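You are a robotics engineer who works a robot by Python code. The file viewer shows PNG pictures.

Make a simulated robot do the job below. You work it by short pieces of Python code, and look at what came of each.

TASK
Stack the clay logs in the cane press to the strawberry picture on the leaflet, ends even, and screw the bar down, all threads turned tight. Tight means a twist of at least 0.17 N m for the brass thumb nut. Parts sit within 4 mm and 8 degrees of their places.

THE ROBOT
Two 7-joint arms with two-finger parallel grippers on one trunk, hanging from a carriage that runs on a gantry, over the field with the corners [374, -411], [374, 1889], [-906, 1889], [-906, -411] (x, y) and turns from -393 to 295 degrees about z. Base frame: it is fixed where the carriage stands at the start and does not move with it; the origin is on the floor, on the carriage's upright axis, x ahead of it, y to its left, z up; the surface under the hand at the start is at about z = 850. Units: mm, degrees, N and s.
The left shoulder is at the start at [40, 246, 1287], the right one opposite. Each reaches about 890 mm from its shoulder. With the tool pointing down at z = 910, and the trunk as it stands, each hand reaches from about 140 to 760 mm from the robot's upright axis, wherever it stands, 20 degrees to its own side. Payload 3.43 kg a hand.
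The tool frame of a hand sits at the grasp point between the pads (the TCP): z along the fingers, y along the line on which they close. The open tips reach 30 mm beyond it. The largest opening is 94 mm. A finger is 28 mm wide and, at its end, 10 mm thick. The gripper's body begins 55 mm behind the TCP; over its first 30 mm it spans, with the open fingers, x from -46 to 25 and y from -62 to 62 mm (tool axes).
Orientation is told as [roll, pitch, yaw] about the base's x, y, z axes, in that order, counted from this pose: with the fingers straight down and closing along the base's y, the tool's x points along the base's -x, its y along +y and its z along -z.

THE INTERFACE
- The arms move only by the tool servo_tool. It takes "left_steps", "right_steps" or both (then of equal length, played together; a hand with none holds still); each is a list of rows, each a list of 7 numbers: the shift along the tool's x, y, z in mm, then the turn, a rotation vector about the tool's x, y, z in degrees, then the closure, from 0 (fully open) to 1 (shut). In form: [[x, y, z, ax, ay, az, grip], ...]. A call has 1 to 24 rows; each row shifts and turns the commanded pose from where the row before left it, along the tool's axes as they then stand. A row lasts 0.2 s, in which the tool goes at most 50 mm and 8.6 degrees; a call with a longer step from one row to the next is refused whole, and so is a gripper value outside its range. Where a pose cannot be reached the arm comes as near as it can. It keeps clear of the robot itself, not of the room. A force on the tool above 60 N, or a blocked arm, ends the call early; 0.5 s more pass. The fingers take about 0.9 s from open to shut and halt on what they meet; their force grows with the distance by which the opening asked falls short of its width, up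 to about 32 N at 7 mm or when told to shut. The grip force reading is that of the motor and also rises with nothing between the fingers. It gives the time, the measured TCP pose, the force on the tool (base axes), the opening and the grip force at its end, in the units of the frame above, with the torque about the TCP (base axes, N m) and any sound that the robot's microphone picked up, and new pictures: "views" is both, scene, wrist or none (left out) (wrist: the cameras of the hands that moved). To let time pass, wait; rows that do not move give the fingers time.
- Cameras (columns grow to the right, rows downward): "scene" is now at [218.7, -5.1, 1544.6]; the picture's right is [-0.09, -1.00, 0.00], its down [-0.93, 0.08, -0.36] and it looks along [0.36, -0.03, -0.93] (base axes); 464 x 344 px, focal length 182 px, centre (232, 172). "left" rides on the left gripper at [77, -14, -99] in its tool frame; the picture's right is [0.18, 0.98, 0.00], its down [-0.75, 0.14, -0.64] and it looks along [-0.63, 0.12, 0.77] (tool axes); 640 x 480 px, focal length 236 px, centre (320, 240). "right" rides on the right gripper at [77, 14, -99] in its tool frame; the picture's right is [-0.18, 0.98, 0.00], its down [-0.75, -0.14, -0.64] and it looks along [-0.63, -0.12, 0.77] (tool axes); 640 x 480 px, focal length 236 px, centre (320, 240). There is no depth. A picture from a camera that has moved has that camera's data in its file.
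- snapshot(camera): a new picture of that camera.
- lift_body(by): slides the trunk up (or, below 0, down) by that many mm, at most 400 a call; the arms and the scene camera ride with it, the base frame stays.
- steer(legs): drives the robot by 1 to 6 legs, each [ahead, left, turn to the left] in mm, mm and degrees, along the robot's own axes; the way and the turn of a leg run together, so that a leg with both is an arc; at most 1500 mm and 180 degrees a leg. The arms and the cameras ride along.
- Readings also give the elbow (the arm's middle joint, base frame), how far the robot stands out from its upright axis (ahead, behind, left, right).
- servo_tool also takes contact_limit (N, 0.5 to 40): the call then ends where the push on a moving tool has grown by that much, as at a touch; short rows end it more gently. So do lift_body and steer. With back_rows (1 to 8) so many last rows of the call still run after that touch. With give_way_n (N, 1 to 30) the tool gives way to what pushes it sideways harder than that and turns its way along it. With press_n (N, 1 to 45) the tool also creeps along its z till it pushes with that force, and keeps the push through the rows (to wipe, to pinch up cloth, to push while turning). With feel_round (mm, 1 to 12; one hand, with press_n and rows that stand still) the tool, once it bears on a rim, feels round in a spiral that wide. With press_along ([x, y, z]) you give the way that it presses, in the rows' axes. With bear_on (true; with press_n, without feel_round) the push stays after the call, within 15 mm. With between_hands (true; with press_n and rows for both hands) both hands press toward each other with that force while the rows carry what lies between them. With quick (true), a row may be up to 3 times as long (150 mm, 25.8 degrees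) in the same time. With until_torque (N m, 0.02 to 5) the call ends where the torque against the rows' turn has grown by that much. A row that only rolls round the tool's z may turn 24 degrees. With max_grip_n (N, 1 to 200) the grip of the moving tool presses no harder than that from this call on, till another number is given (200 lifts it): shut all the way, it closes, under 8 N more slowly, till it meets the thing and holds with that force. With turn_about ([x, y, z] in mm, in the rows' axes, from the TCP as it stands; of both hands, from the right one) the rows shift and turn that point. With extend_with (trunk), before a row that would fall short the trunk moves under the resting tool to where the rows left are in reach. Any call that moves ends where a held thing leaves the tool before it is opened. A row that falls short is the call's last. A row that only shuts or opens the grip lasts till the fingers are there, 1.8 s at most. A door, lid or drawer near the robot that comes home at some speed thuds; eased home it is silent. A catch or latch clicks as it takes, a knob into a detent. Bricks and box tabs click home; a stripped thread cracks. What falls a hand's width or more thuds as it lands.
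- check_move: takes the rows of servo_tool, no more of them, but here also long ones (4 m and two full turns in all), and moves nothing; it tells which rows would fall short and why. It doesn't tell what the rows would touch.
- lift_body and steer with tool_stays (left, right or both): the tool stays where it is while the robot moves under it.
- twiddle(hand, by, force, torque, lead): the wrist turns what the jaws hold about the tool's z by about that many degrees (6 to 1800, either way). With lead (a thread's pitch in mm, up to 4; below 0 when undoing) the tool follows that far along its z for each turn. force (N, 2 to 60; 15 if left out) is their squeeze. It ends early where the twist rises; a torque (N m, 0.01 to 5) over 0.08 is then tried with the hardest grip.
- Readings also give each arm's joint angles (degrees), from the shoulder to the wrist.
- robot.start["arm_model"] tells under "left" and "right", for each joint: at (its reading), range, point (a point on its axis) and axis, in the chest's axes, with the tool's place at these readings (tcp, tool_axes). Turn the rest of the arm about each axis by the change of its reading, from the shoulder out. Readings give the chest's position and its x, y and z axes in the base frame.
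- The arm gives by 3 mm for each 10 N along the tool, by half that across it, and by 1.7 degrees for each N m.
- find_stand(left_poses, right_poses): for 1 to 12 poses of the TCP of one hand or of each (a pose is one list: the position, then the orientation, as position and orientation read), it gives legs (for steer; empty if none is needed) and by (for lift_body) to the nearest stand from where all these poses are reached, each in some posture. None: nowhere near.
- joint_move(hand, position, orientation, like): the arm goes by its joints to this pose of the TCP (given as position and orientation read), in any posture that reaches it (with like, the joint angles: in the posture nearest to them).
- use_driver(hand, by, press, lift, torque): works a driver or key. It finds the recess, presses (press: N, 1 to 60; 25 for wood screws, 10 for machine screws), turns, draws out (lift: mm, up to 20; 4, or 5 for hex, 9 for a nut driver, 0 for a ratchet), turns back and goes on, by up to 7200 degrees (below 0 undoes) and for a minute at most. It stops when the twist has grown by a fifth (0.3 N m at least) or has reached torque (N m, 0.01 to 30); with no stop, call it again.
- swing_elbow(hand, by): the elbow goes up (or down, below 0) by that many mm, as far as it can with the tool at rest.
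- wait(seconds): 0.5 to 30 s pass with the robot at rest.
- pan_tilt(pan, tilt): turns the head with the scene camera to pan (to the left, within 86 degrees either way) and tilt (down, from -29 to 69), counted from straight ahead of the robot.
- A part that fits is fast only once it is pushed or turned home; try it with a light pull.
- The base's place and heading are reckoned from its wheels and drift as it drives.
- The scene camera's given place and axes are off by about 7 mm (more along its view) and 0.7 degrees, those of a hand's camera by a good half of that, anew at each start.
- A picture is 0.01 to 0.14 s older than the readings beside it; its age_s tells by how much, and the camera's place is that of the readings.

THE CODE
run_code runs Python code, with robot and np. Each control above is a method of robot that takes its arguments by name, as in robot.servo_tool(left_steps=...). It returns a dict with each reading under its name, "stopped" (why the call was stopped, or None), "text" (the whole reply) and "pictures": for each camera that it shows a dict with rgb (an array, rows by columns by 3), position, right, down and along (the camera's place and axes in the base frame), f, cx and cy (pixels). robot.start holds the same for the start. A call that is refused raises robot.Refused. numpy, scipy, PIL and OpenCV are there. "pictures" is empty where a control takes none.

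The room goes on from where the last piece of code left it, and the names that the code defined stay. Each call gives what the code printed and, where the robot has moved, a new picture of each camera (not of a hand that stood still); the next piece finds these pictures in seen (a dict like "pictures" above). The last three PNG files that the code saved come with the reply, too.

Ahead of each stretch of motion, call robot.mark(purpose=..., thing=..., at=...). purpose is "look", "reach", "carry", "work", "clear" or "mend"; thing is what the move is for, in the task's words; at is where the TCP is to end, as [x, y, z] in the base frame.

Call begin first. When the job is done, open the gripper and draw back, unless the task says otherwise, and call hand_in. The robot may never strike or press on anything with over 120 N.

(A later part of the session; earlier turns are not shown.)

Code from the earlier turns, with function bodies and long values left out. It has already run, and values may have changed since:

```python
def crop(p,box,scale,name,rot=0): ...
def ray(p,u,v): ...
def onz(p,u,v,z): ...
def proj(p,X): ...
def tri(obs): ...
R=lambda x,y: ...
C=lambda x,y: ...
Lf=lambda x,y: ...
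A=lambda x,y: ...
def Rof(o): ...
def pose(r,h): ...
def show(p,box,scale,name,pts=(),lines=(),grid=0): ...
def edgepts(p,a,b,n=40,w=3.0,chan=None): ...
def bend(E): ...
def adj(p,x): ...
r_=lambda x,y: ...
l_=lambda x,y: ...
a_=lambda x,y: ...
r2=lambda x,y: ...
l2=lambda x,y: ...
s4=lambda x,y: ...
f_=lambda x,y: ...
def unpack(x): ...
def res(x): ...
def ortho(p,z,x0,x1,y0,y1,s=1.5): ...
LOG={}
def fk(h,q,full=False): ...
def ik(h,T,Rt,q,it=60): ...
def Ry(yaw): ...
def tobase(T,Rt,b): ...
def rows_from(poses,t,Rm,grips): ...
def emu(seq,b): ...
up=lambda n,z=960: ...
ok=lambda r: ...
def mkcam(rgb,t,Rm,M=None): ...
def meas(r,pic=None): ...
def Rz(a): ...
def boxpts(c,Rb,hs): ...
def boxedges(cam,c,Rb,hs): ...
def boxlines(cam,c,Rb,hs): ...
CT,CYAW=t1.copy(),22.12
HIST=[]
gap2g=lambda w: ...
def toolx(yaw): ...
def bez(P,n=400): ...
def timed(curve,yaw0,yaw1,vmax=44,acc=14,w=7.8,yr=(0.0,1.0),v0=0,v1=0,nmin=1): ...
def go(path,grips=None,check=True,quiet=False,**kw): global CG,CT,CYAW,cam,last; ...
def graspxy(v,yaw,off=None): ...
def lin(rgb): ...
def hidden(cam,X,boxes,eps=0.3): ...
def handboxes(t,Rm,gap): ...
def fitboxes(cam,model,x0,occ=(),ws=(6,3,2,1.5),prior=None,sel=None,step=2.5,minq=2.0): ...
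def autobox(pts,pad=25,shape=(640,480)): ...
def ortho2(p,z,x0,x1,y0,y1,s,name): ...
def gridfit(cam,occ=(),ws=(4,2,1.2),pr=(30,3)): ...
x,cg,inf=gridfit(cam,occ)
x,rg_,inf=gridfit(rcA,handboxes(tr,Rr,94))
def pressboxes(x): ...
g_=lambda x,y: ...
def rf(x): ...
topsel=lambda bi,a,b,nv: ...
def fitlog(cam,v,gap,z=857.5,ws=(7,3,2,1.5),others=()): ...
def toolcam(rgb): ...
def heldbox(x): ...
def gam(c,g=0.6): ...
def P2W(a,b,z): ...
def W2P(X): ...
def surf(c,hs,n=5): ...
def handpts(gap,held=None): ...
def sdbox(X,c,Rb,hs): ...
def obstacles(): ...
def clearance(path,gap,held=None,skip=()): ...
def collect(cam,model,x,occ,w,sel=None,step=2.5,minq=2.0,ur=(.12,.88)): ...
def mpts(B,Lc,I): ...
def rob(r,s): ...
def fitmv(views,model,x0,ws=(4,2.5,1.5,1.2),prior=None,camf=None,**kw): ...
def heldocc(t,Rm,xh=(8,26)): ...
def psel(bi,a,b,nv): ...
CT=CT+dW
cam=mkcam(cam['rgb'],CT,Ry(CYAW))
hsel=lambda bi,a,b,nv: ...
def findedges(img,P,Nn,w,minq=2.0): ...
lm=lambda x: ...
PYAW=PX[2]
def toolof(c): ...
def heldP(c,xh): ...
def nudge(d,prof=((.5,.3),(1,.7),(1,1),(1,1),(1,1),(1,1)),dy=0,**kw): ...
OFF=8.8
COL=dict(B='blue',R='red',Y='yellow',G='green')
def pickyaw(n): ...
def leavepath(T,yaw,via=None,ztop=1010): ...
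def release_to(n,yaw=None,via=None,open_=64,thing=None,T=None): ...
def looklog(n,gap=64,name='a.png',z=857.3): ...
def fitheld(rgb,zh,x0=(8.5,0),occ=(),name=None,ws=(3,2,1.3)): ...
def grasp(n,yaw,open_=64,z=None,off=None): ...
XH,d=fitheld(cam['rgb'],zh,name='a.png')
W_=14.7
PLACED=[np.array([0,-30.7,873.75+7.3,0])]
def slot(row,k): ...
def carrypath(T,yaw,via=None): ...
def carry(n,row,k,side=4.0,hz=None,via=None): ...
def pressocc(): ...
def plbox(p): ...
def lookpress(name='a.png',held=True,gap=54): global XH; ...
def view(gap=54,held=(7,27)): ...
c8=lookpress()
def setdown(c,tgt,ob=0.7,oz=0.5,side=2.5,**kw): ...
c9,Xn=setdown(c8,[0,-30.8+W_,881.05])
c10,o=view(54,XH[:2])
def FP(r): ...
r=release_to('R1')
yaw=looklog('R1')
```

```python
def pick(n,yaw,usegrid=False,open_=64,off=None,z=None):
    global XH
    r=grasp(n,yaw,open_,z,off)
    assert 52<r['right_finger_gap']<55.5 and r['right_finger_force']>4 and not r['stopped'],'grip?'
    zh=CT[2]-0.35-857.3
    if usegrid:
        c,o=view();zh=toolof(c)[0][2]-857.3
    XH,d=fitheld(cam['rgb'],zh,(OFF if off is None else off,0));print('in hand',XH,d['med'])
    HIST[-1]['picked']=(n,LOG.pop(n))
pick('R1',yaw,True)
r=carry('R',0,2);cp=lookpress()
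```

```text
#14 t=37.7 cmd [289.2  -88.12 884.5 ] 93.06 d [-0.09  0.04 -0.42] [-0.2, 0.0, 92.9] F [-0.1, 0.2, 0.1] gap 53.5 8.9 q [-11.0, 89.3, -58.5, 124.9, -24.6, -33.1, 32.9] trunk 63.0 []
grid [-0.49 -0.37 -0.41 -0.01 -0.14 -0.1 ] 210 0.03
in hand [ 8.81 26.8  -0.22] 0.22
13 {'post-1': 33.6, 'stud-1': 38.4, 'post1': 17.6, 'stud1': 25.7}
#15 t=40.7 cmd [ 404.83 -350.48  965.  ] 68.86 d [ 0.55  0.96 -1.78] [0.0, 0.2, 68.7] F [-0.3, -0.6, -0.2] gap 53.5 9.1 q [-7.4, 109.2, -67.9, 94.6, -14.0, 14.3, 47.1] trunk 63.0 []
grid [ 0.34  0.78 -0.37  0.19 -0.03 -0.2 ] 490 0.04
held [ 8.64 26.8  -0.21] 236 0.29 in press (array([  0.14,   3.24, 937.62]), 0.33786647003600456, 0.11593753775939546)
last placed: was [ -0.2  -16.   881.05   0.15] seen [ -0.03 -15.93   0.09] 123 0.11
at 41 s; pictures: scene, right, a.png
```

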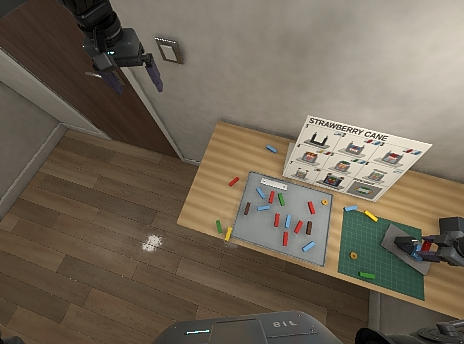

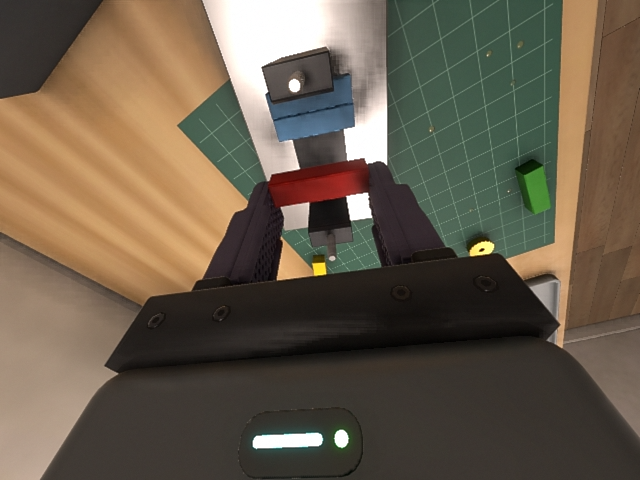

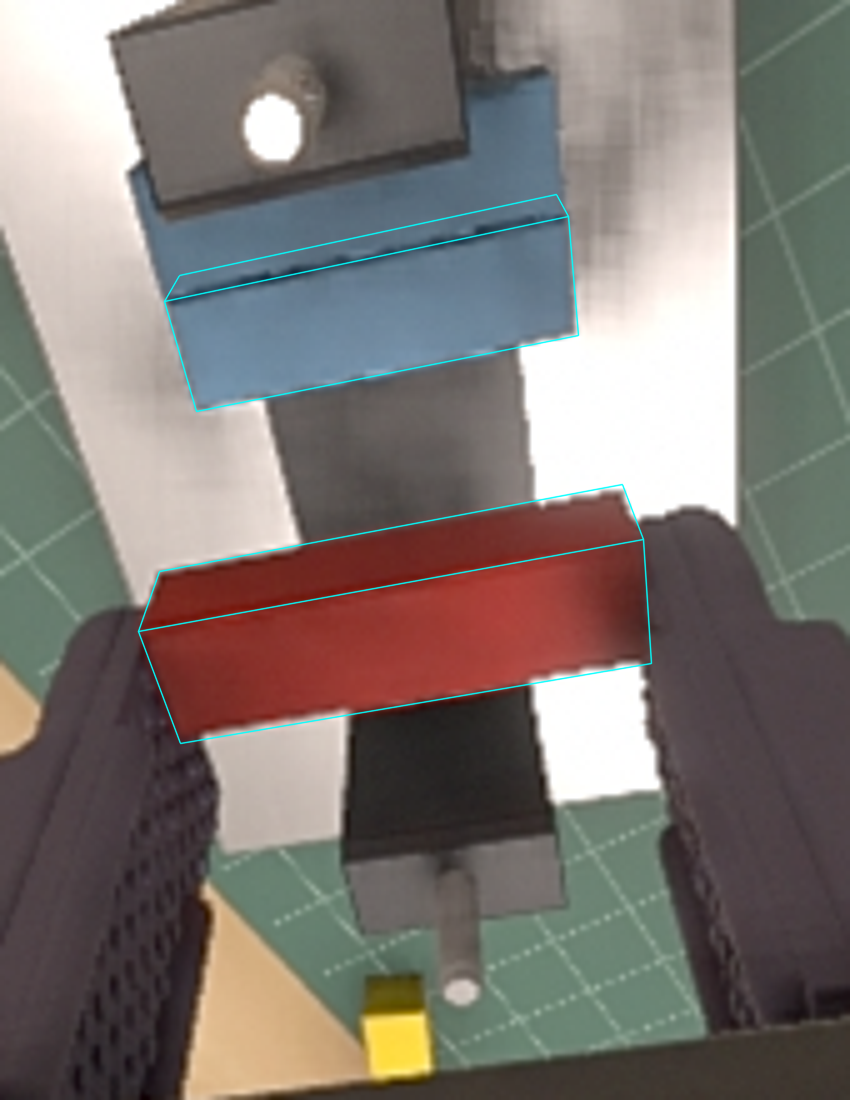

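```python
def setdown(c,tgt,ob=1.3,oz=0.9,side=2.5,oa=0.4,name='a.png',**kw):
    X,a,_=heldP(c,XH);tgt=np.array(tgt,float);e=tgt+[oa,-ob,-oz]-X;h=-e[2]
    cur=bez([[0,0,0],e+[0,side+ob,max(h*.45,6)],e+[0,side+ob,1.8],e+[0,side*.5+ob,1.5]])
    p1=timed(cur,CYAW,CYAW-a,vmax=16,acc=5,yr=(0,.6),v1=1.5)
    pts=[p for p,y in p1]+[e+[0,ob*.7,1.4],e+[0,0,1.2],e+[0,0,.5],e,e,e]
    ys=[y for p,y in p1]+[CYAW-a]*6
    r=go([(CT+Rz(PYAW)@p,y) for p,y in zip(pts,ys)],**kw)
    c2,o=view(54,XH[:2]);Xn=heldP(c2,XH);print('Fpress',FP(r),r['right_moment'],'log at',Xn,'target',tgt)
    show(gam(c2,.7),(250,110,410,250),6,name)
    return c2,Xn
PLACED[-1][:2]=[-0.03,-15.93]
cp,Xn=setdown(cp,[0,-15.93+14.8,881.1])
```

```text
#16 t=43.3 cmd [ 403.03 -355.86  907.58] 68.52 d [1.66 2.23 0.19] [-0.1, 0.0, 68.6] F [1.2, 3.1, 3.8] gap 53.5 8.7 q [-8.6, 99.5, -65.7, 86.2, -15.7, 13.1, 44.0] trunk 63.0 []
grid [ 1.29  1.29  0.46 -0.04  0.04 -0.23] 323 0.03
Fpress [-0.48  2.58  3.24] [0.06, 0.04, 0.01] log at (array([  0.99,  -1.09, 881.29]), 0.07328997635400036, 0.12240588173055798) target [  0.    -1.13 881.1 ]
at 43 s; pictures: scene, right, a.png
```

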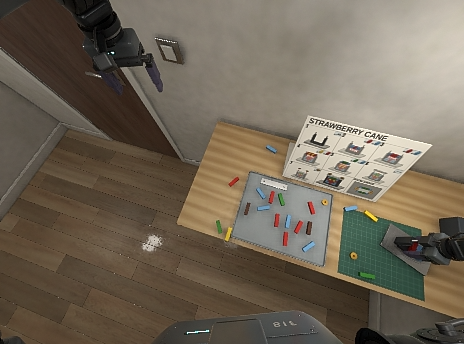

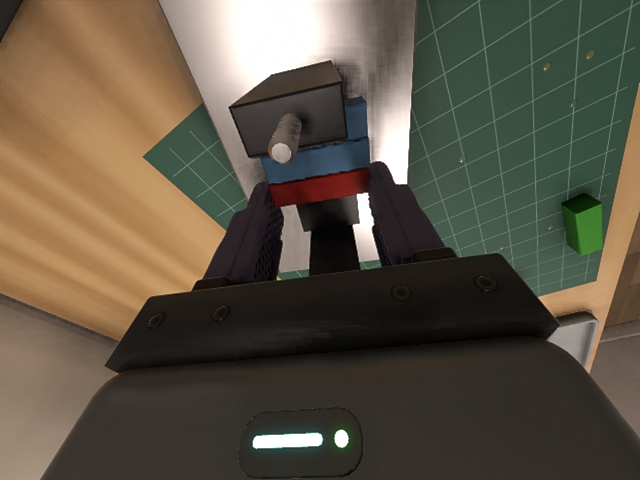

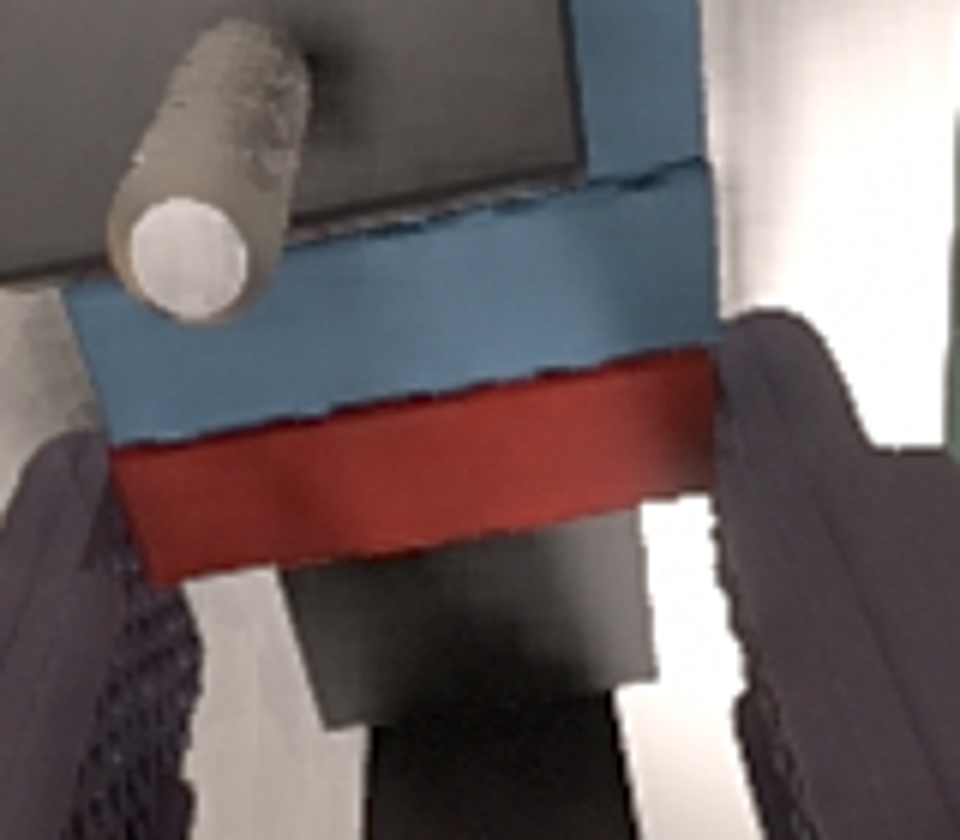

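```python
W_=14.83;H_=14.8
PLACED.append(np.array([0.6,-1.1,881.05,0.07]))
r=release_to('B1');yaw=looklog('B1')
```

```text
12 {'post-1': 32.8, 'stud-1': 24.6, 'post1': 19.6, 'stud1': 9.1}
#18 t=47.8 cmd [ 503.44 -126.58  928.  ] 28.62 d [ 0.56  0.77 -0.53] [0.1, 0.1, 28.3] F [1.2, 0.1, -0.2] gap 64.3 0.0 q [-0.1, 78.8, -28.7, 97.9, -62.9, -14.9, 90.9] trunk 62.0 []
B1 map [ 495.71 -130.79  -61.38] seen [ 496.89 -130.7   -62.14] 238 0.24 size [54.11 14.74]
at 48 s; pictures: scene, right, a.png
```

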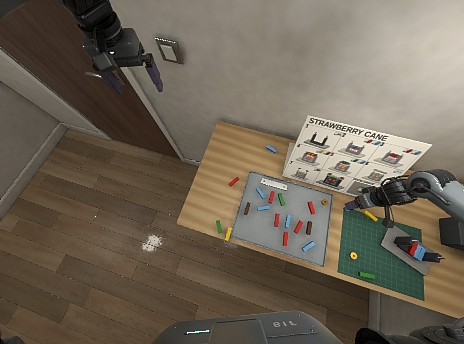

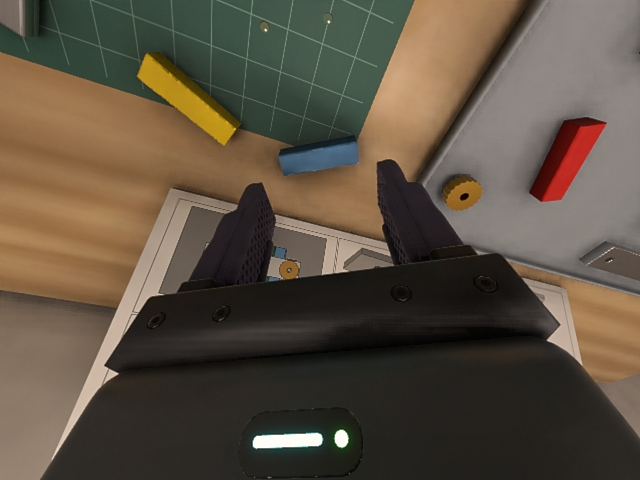

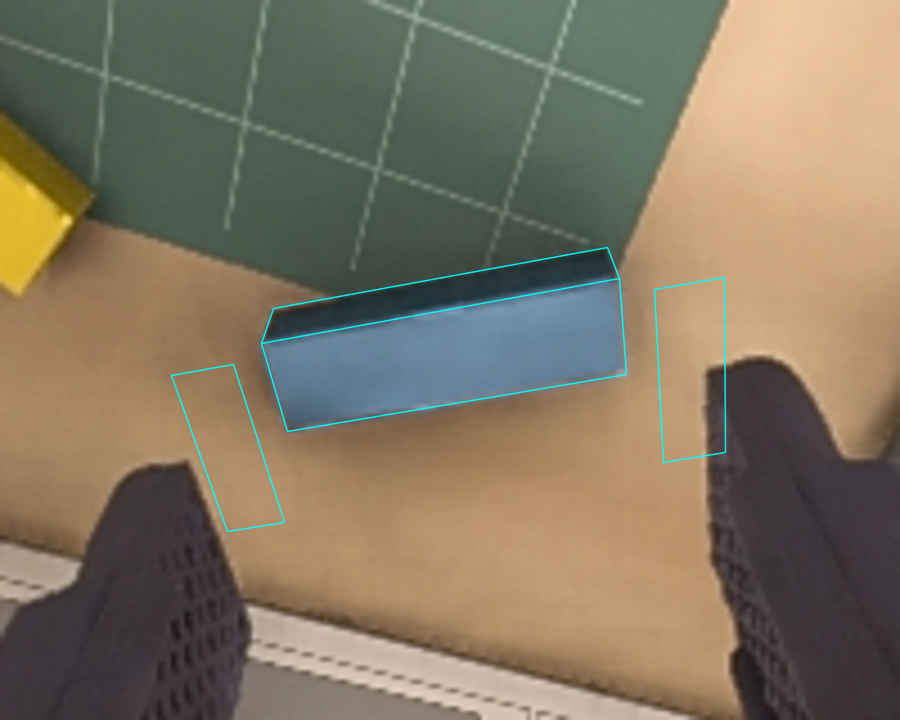

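```python
pick('B1',yaw,True)
r=carry('B',0,3);cp=lookpress()
```

```text
#19 t=50.4 cmd [ 504.67 -126.59  884.5 ] 27.86 d [ 0.16  0.34 -1.15] [0.1, 0.2, 28.0] F [-0.4, 0.0, 0.1] gap 53.5 9.1 q [1.1, 72.6, -31.0, 91.1, -60.6, -17.9, 85.5] trunk 62.0 []
grid [ 0.31 -0.61 -0.56  0.09  0.19 -0.21] 130 0.02
in hand [ 8.49 26.53  0.08] 0.37
12 {'post1': 12.0, 'stud1': 15.0, 'leaflet': 22.4}
#20 t=53.3 cmd [ 410.16 -336.7   965.  ] 68.86 d [ 0.23  0.7  -2.04] [0.2, -0.2, 68.8] F [-0.8, 0.3, 0.1] gap 53.4 8.8 q [-5.9, 108.9, -67.0, 95.8, -16.3, 13.4, 47.1] trunk 62.0 []
grid [-0.23 -0.34 -1.66 -0.09  0.22  0.09] 559 0.04
held [ 8.1  26.53 -0.3 ] 237 0.17 in press (array([ -0.61,  18.03, 936.91]), 0.3718697273005096, -0.20408114084000709)
last placed: was [  0.6   -1.1  881.05   0.07] seen [ 0.98 -0.93 -0.1 ] 122 0.17
at 53 s; pictures: scene, right, a.png
```

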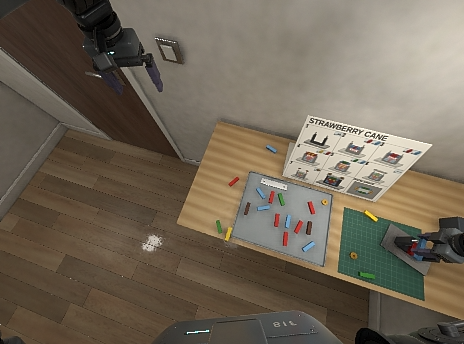

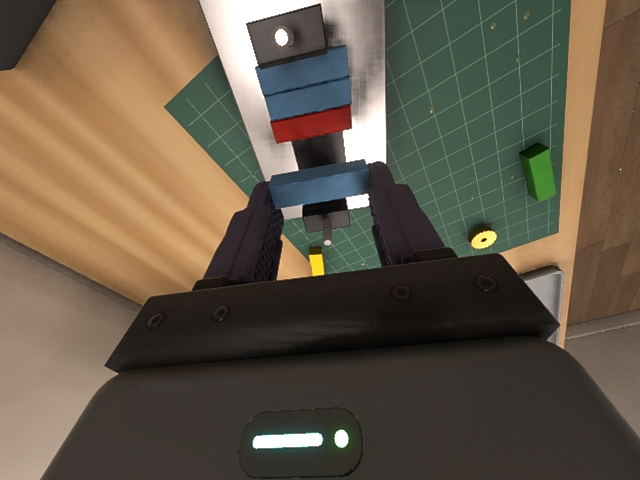

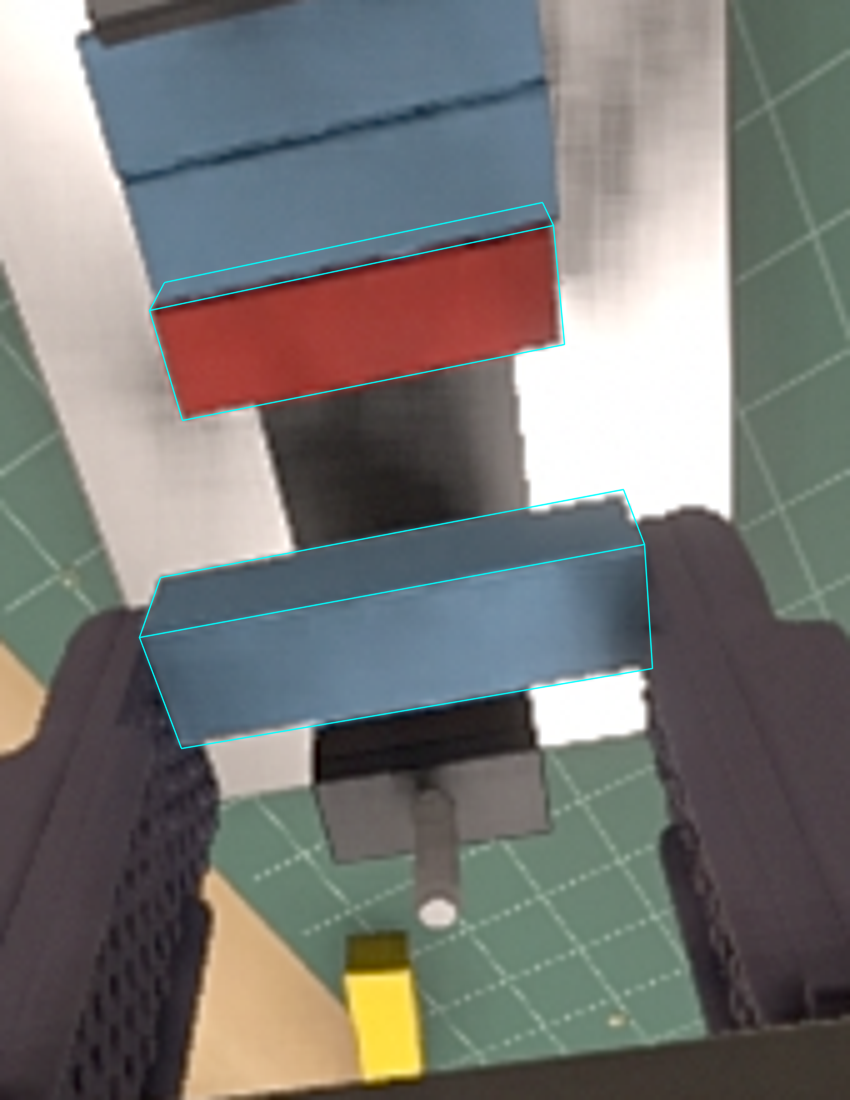

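```python
PLACED[-1][:2]=[0.98,-1.0]
cp,Xn=setdown(cp,[0,-1.05+14.8,881.1],ob=1.1,oz=1.0,oa=-0.1)
```

```text
#21 t=56.0 cmd [ 408.69 -341.9   908.19] 68.49 d [0.75 0.94 0.07] [-0.1, 0.0, 68.5] F [1.4, 3.1, 0.8] gap 53.4 8.5 q [-7.2, 99.4, -64.9, 87.6, -18.0, 11.6, 44.1] trunk 62.0 []
grid [ 1.09  0.64 -0.37 -0.03  0.1  -0.13] 345 0.03
Fpress [-0.05  1.78  0.55] [0.03, -0.06, 0.03] log at (array([  1.1 ,  13.83, 881.31]), 0.08771525148409698, 0.017153639075724057) target [  0.    13.75 881.1 ]
at 56 s; pictures: scene, right, a.png
```

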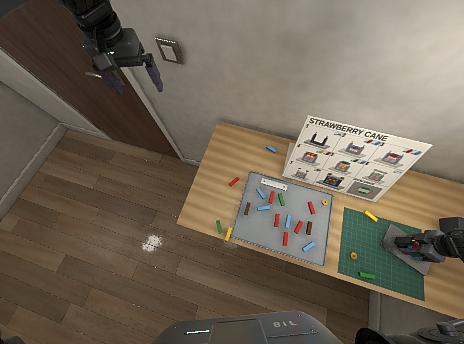

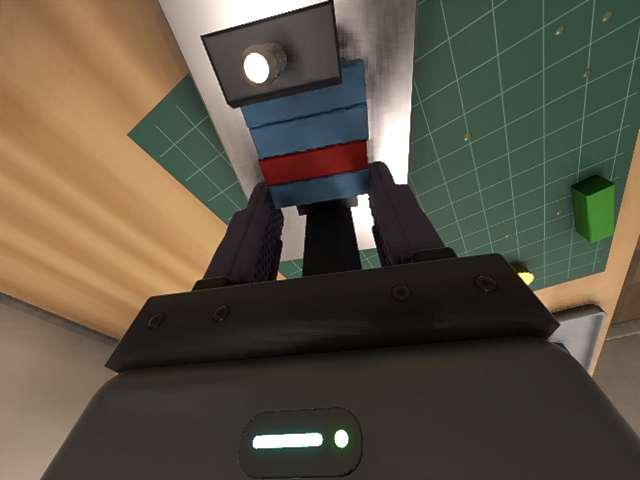

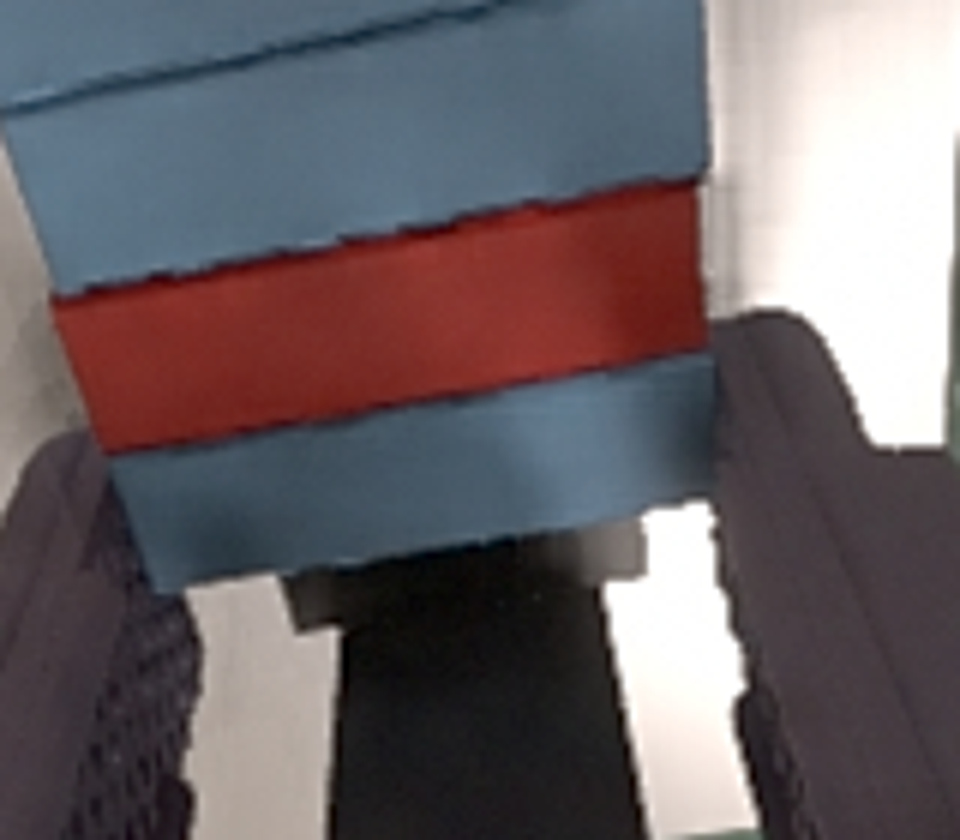

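```python
PLACED.append(np.array([0.8,13.83,881.05,0.08]))
r=release_to('B4');yaw=looklog('B4')
```

```text
15 {'stud-1': 31.8, 'post1': 10.4, 'stud1': 9.7}
#23 t=60.3 cmd [293.57  27.01 928.  ] 49.28 d [ 0.65  0.48 -1.68] [-0.3, 0.4, 49.5] F [-0.5, 0.0, 0.0] gap 63.4 0.0 q [-2.0, 69.8, -44.7, 133.4, -68.4, -46.2, 105.1] trunk 62.0 []
B4 map [287.83  20.34 -40.72] seen [288.79  23.27 -40.59] 220 0.32 size [55.87 15.14]
at 60 s; pictures: scene, right, a.png
```

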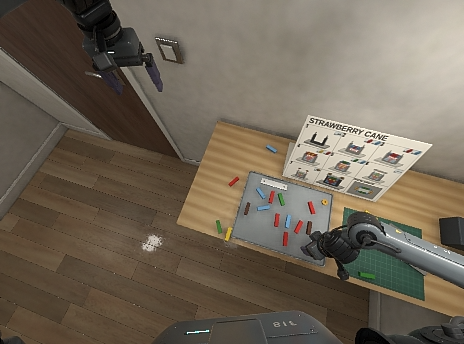

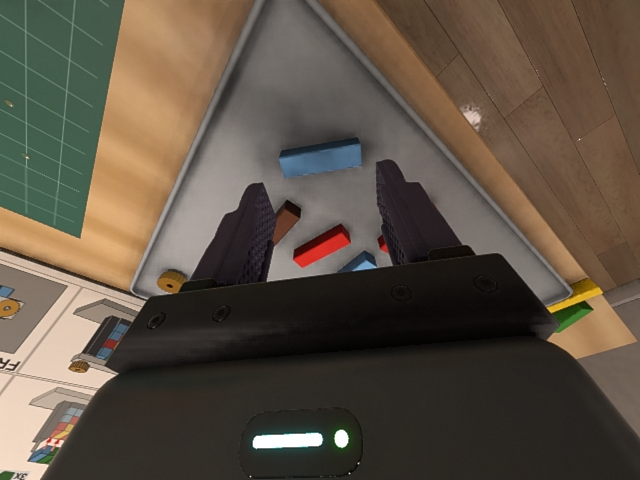

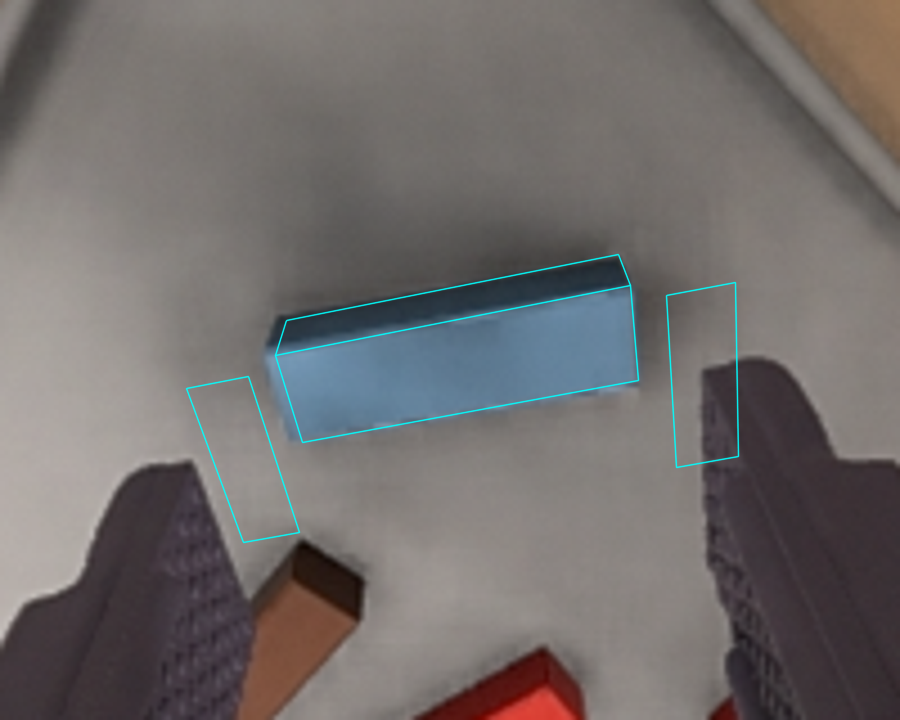

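```python
tops=lambda bi,a,b,nv:1.0 if (a[2]>0 and b[2]>0) else 0
h=HIST[18];c18=mkcam(h['pic']['rgb'],h['CT'],Ry(h['yaw']));o18=handboxes(h['CT'],Ry(h['yaw']),64);x,c18,inf=gridfit(c18,o18);print(x,inf['n'])
x,D=fitmv([(rg_,[]),(cg,[]),(c18,o18)],lambda x:[(np.r_[x[:2],x[3]],Rz(x[2]),np.array([x[4]/2,x[5]/2,7.3]))],[449,35.5,26.2,861,54,14.7],sel=tops,ws=(6,4,2,1.5));print('R2',x,[d['med'] for d in D]);LOG['R2']=x[:3]
x,c23,inf=gridfit(cam,handboxes(CT,Ry(CYAW),64),pr=(1,.3));print(x,inf['n'],inf['sd'])
LZ={}
def looklog(n,gap=64,name='a.png',z=857.3):
    o=handboxes(CT,Ry(CYAW),gap);LS=np.array([27.05,7.35,7.3])
    m=lambda x:[(np.r_[x[:2],x[3]],Rz(x[2]),LS)]
    v=np.r_[LOG[n][:3],z];best=None
    for dx in(0,-3,3):
        for dy in(0,-3,3):
            try: x,D=fitmv([(cam,o)],m,v+[dx,dy,0,0],sel=lambda bi,a,b,nv:1.0 if (a[2]>0 and b[2]>0) else 0.3,ws=(5,2.5),step=3,prior=lambda x:[(x[3]-z)*.3])
            except Exception as e: continue
            s=((np.abs(D[0]['r'])<.8)*D[0]['W']**2).sum()
            if best is None or s>best[0]+1e-6: best=(s,x)
    x,D=fitmv([(cam,o)],m,best[1],sel=tops,ws=(2.5,2,1.5),step=1.0)
    print(n,'map',v,'seen',x,D[0]['n'],D[0]['med']);LOG[n]=x[:3];LZ[n]=x[3]
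    yaw=x[2]+90+180*round((CYAW-x[2]-90)/180);T=graspxy(x,yaw)+[0,0,x[3]+26.5];ln=list(D[0]['lines'])
    for s in(-1,1):
        q=proj(cam,np.array([T+Ry(yaw)@[a,s*(gap/2+b),19.] for a,b in((-14,0),(14,0),(14,10),(-14,10))]));ln+=[(q[i],q[(i+1)%4]) for i in range(4)]
    show(gam(cam,.8),(220,80,420,240),4.5,name,lines=ln)
    return yaw
yaw=looklog('B4',z=861)
for i,n in((7,'B2'),(13,'R1'),(18,'B1')):
    h=HIST[i];c_=mkcam(h['pic']['rgb'],h['CT'],Ry(h['yaw']));v={7:[408.56,-133.87,12.68],13:[289.67,-96.91,3.06],18:[496.89,-130.7,-62.14]}[i]
    x,D=fitmv([(c_,[])],lambda x:[(np.r_[x[:2],x[3]],Rz(x[2]),np.array([27.05,7.35,7.3]))],np.r_[v,857.3],sel=tops,ws=(2.5,2,1.5),step=1.0);print(n,x)
```

```text
[ 0.8  -0.16 -0.33  0.03 -0.05 -0.03] 149
R2 [448.6   36.9   26.5  859.26  55.17  14.79] [0.14, 0.15, 0.1]
[ 0.26 -0.28 -0.28  0.2   0.09 -0.43] 134 [0.12 0.23 0.3  0.05 0.04 0.06]
B4 map [288.79  23.27 -40.59 861.  ] seen [287.87  21.49 -41.03 862.32] 200 0.24
B2 [ 408.56 -133.92   12.68  857.49]
R1 [289.79 -96.66   3.06 856.66]
B1 [ 496.86 -130.71  -62.07  857.37]
at 60 s; pictures: a.png
```

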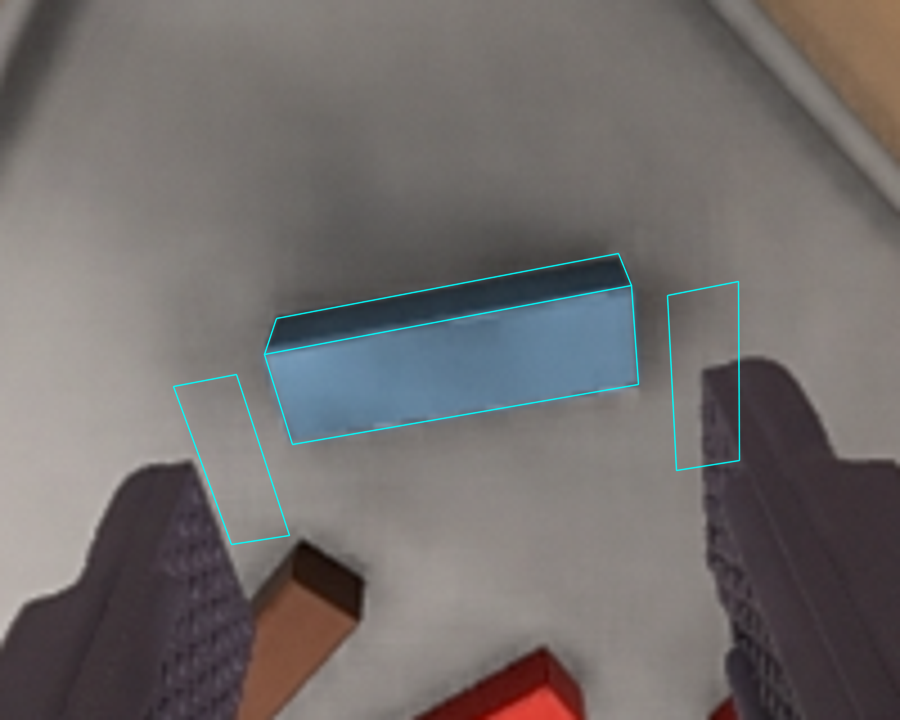

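```python
r=grasp('B4',yaw,64,888.5)
def fitheldz(rgb,x0=(8.5,26.8,0,-0.2),occ=(),name=None):
    tc=toolcam(rgb)
    sel=lambda bi,a,b,nv:(1.0 if a[2]<0 else 0.3) if a[0]!=b[0] else 1.5
    x,D=fitmv([(tc,list(occ))],lambda x:[(np.array([x[0],x[3],x[1]]),Rz(90+x[2]),np.array([27.05,7.3,7.3]))],x0,sel=sel,step=0.8,ws=(3,2,1.5),minq=1.2,ur=(.08,.92))
    if name: show(gam(tc),(250,145,400,225),7,name,lines=D[0]['lines'],pts=D[0]['Q'])
    return x,D[0]
for i in(2,8,9,14,15,19,20):
    x,d=fitheldz(HIST[i]['pic']['rgb'],(6.2 if i==2 else 8.5,26.8,0,-.2));print(i,x,d['med'])
x,d=fitheldz(cam['rgb'],name='a.png');print(x,d['med'])
# stereo from hover and grasp pictures
h=HIST[-2];ch=mkcam(h['pic']['rgb'],h['CT'],Ry(h['yaw']))
x,D=fitmv([(ch,[]),(cam,[])],lambda x:[(np.r_[x[:2],x[3]],Rz(x[2]),np.array([27.05,7.35,7.3]))],np.r_[LOG['B4'],861.5],sel=lambda bi,a,b,nv:1.0 if (a[2]>0 and b[2]>0 and a[0]!=b[0]) else 0,ws=(2.5,2,1.5),step=1.0,prior=lambda x:(x[:2]-LOG['B4'][:2])*.05);print(x)
```

```text
#24 t=63.1 cmd [293.65  28.13 888.5 ] 48.97 d [-0.25  0.53 -1.9 ] [0.0, 0.3, 49.0] F [-0.6, -0.2, 1.3] gap 53.6 6.6 q [-4.7, 66.9, -46.4, 126.5, -59.4, -48.1, 95.2] trunk 62.0 []
2 [ 6.12 27.04  0.41 -0.08] 0.3
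8 [ 9.19 27.1   0.32 -0.11] 0.25
9 [ 8.76 27.39  0.18 -0.1 ] 0.26
14 [ 8.54 27.36 -0.18 -0.09] 0.23
15 [ 8.17 27.9   0.17 -0.02] 0.25
19 [ 8.22 27.07  0.02 -0.06] 0.32
20 [ 7.79 27.24 -0.06 -0.11] 0.18
[ 9.47 25.83  0.57 -0.09] 0.56
[287.97  21.52 -41.44 861.81]
at 63 s; pictures: scene, right, a.png
```

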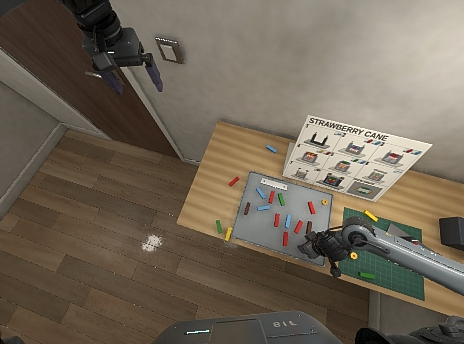

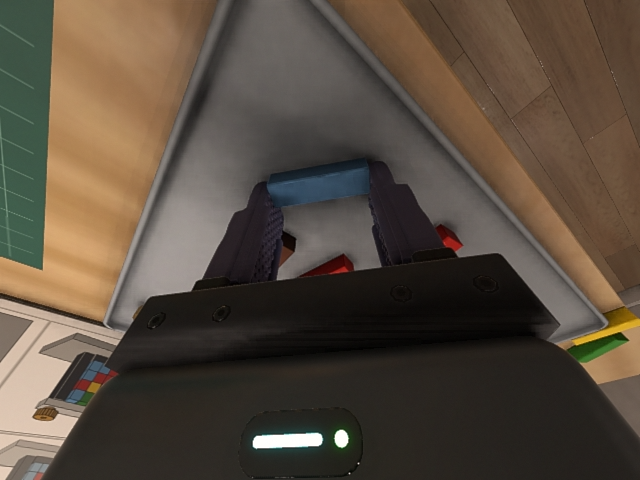

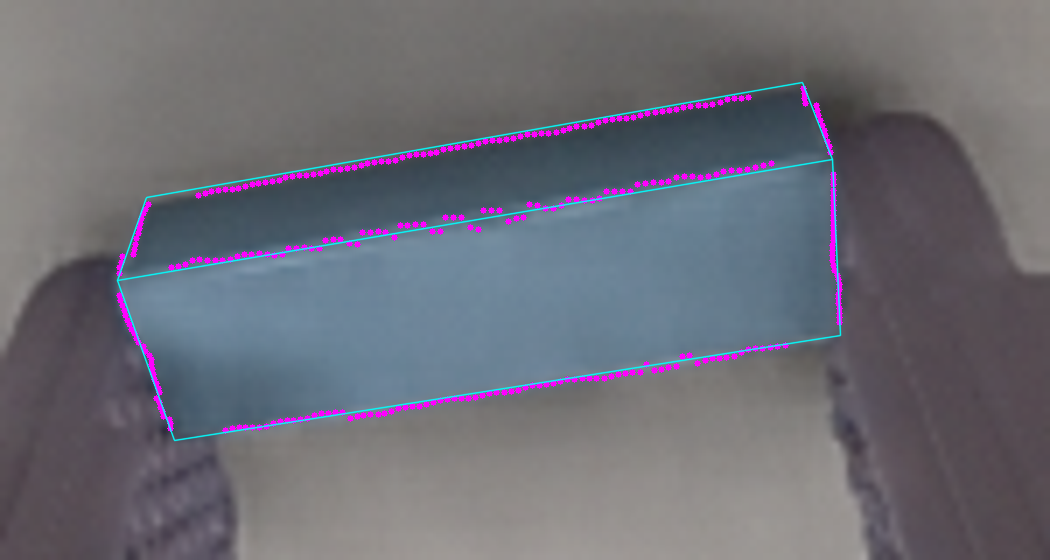

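```python
XH,d=fitheld(cam['rgb'],26.0);print(XH);LOG.pop('B4')
def carrypath(T,yaw,via=None,top=1075):
    P=[CT,CT+[0,0,90],CT+[0,0,150]+0.2*(T-CT)*[1,1,0]]+([] if via is None else [np.array(via,float)])+[np.r_[T[:2],top]+0.1*(CT-T)*[1,1,0],np.r_[T[:2],top-45],T]
    return timed(bez(P),CYAW,yaw,yr=(.1,.8))
def carry(n,row,k,side=4.0,hz=None,via=None):
    s=slot(row,k);hz=max(965,s[2]+60) if hz is None else hz
    if k==4: side=-2.0;hz=max(hz,975)
    T=P2W(-.4,s[1]+side+XH[0],hz);yaw=PYAW+90
    for top in(1075,1085,1095,1110):
        path=carrypath(T,yaw,via,top);cl=clearance(path,54,([XH[0],0,XH[1]],[7.3,27,7.3]))
        if min(list(cl.values())+[99])>6: break
    print(len(path),top,cl)
    assert min(list(cl.values())+[99])>3.5,cl
    robot.mark(purpose='carry',thing=COL[n[0]]+' clay log',at=P2W(0,s[1]+XH[0],s[2]+XH[1]).tolist())
    return go(path)
r=carry('B',0,4);cp=lookpress();print(fitheldz(cam['rgb'],(XH[0],XH[1],0,-.1))[0])
```

```text
[ 9.15 26.    1.37]
14 1075 {'post1': 8.5, 'stud1': 7.5}
#25 t=66.3 cmd [ 413.21 -327.71  975.  ] 68.86 d [-0.23  0.5  -1.05] [-0.1, 0.1, 69.0] F [0.3, -0.2, 0.2] gap 53.6 6.5 q [-6.9, 110.6, -65.3, 98.1, -16.6, 12.6, 48.2] trunk 62.0 []
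grid [ 0.81 -0.21 -1.38  0.08  0.13 -0.25] 592 0.04
held [ 9.16 26.    0.09] 238 0.17 in press (array([  0.23,  26.52, 947.53]), 0.18169134536786677, 0.045356599932485864)
last placed: was [  0.8   13.83 881.05   0.08] seen [ 1.25 13.91  0.41] 116 0.15
[ 9.17 26.05  0.27 -0.15]
at 66 s; pictures: scene, right, a.png
```

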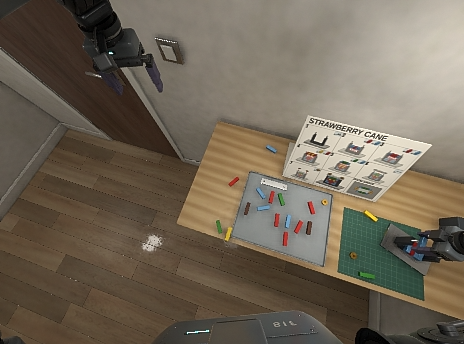

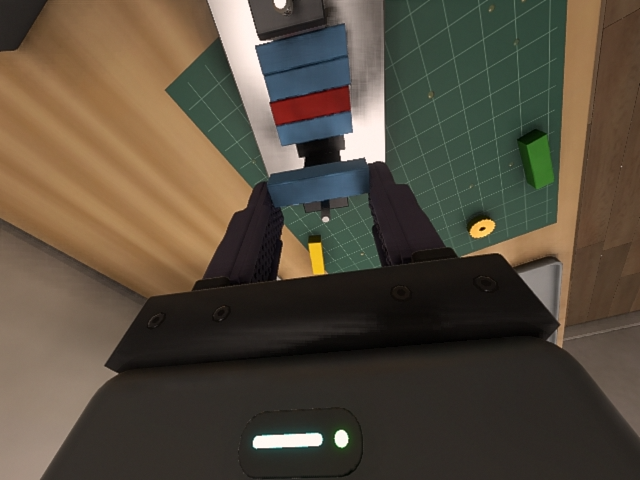

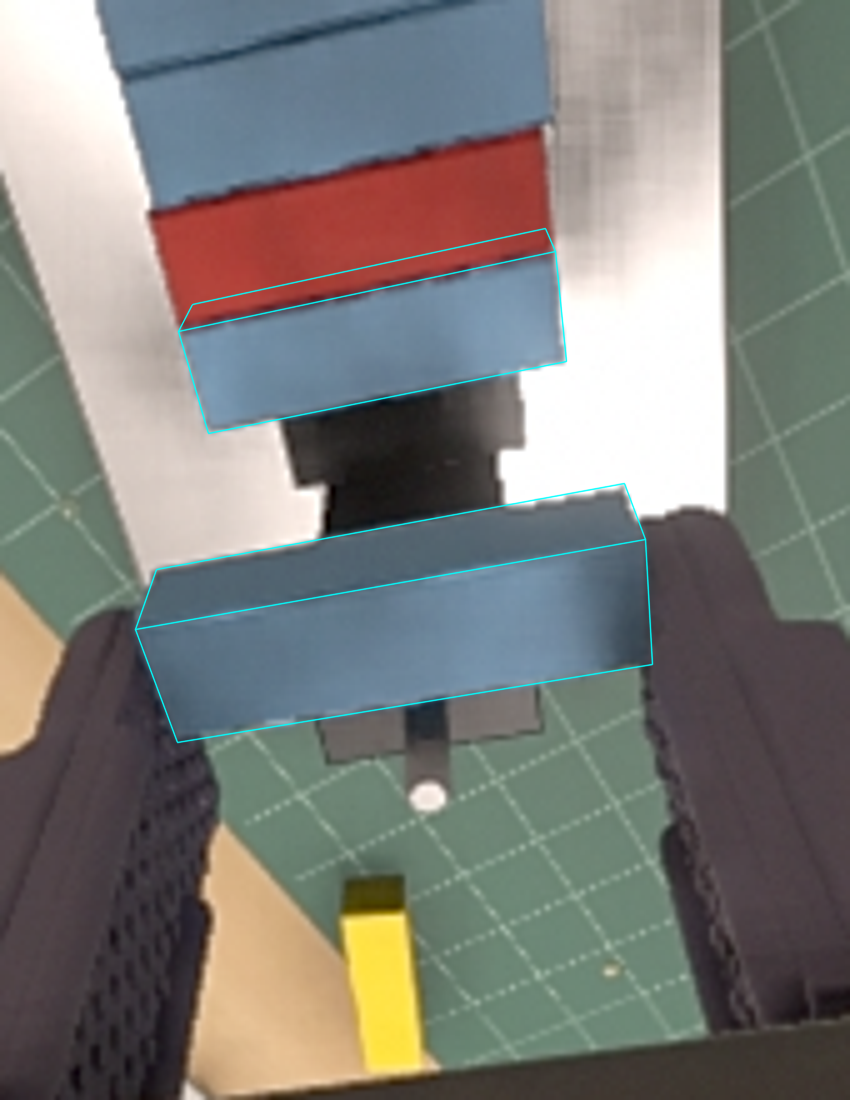

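```python
PLACED[-1][:2]=[1.2,13.9];XH=np.array([9.3,25.7,0.15])
def lowhover(c,tgt,up=17.3,oa=-0.2):
    X,a,_=heldP(c,XH);e=np.array(tgt,float)+[oa,-0.1,up]-X;h=-e[2]
    p1=timed(bez([[0,0,0],[e[0],e[1]*.3,-h*.4],[e[0],e[1]*.8,-h*.8],e]),CYAW,CYAW-a,vmax=16,acc=5,yr=(0,.6))
    r=go([(CT+Rz(PYAW)@p,y) for p,y in p1+[p1[-1]]],contact_limit=4) if False else go([(CT+Rz(PYAW)@p,y) for p,y in p1+[p1[-1]]])
    c2,o=view(54,XH[:2]);Xn=heldP(c2,XH);print('Fpress',FP(r),'log at',Xn,'target',tgt)
    show(gam(c2,.7),(250,110,410,250),6,'a.png');return c2,Xn
tgt5=np.array([0,29.68,881.1])
cp,Xn=lowhover(cp,tgt5)
```

```text
#26 t=68.1 cmd [ 413.96 -324.57  925.57] 68.74 d [ 1.12  0.12 -0.72] [-0.1, 0.1, 68.9] F [0.5, -0.4, 0.3] gap 53.6 6.4 q [-8.2, 102.4, -62.7, 92.4, -18.9, 9.9, 45.8] trunk 62.0 []
grid [ 0.66  0.06 -0.34  0.13  0.12 -0.35] 437 0.04
Fpress [ 0.61 -0.19  0.3 ] log at (array([ -0.4 ,  29.65, 899.39]), 0.07484889210423734, 0.1094831752531941) target [  0.    29.68 881.1 ]
at 68 s; pictures: scene, right, a.png
```

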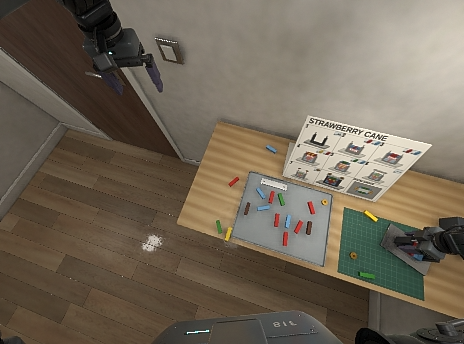

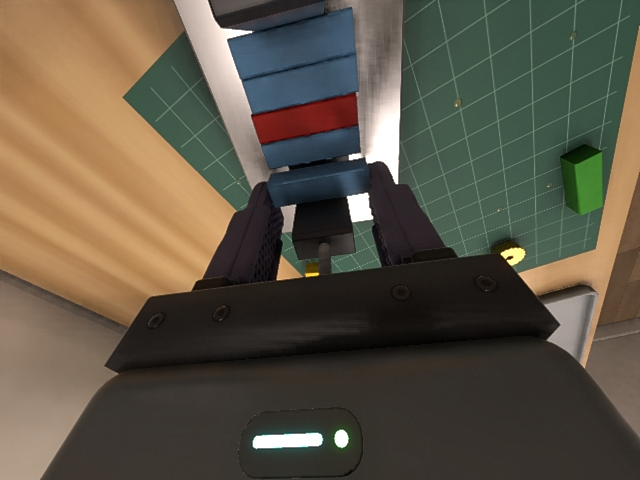

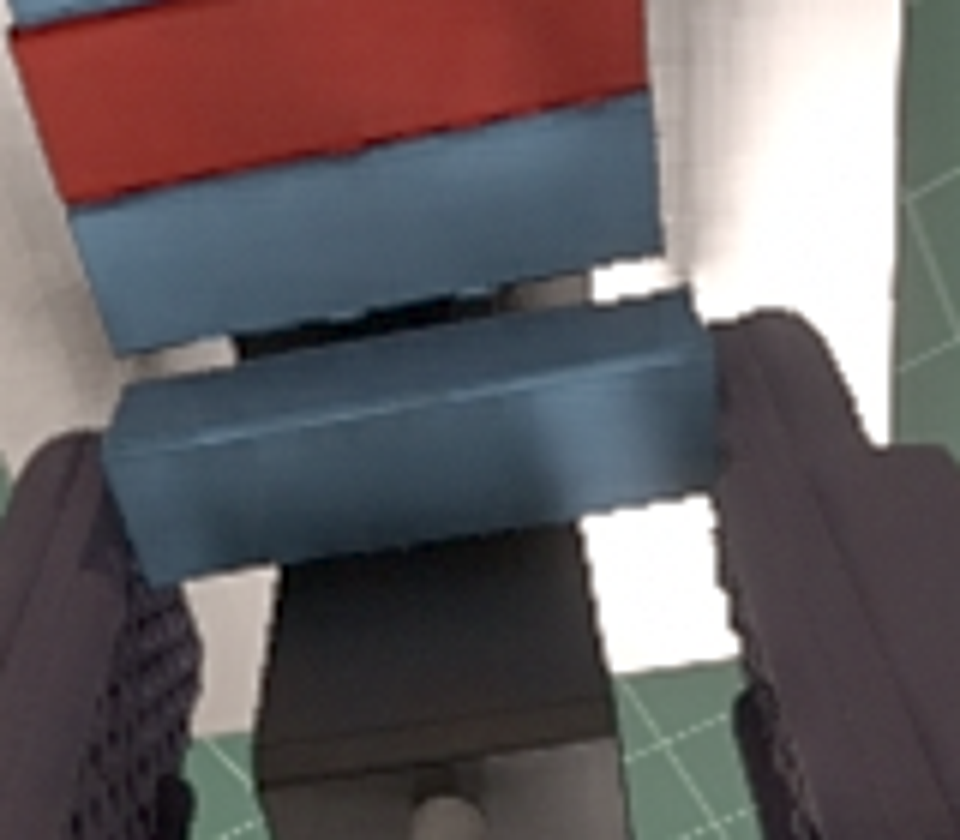

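```python
def insert(c,tgt,oz=0.3):
    X,a,_=heldP(c,XH);e=np.array(tgt,float)-[0,0,oz]-X;h=-e[2]
    zs=[1.2,3,5.5,9,12.5,15,h-1.6,h-.7,h,h,h]
    zs=[min(z,h) for z in zs]
    r=go([(CT+Rz(PYAW)@np.r_[e[:2]*min(1,(i+1)/1.5),-z],CYAW-a*min(1,(i+1)/1.5)) for i,z in enumerate(zs)],contact_limit=4)
    c2,o=view(54,XH[:2]);Xn=heldP(c2,XH);print('Fpress',FP(r),'log at',Xn,'target',tgt)
    show(gam(c2,.7),(250,110,410,250),6,'a.png');return c2,Xn
cp,Xn=insert(cp,tgt5+[0.3,0,0])
```

```text
#27 t=70.4 cmd [ 414.62 -324.8   906.98] 68.66 d [ 1.08  1.02 -1.6 ] [-0.1, 0.2, 68.9] F [-0.2, -0.8, 1.2] gap 53.6 6.6 q [-8.4, 99.1, -61.6, 89.5, -20.0, 9.2, 44.4] trunk 62.0 []
grid [ 1.12  0.41 -0.42  0.16  0.17 -0.42] 367 0.03
Fpress [0.45 0.29 0.13] log at (array([  0.52,  30.13, 880.69]), 0.08087137755674127, 0.11530446099679462) target [  0.3   29.68 881.1 ]
at 70 s; pictures: scene, right, a.png
```

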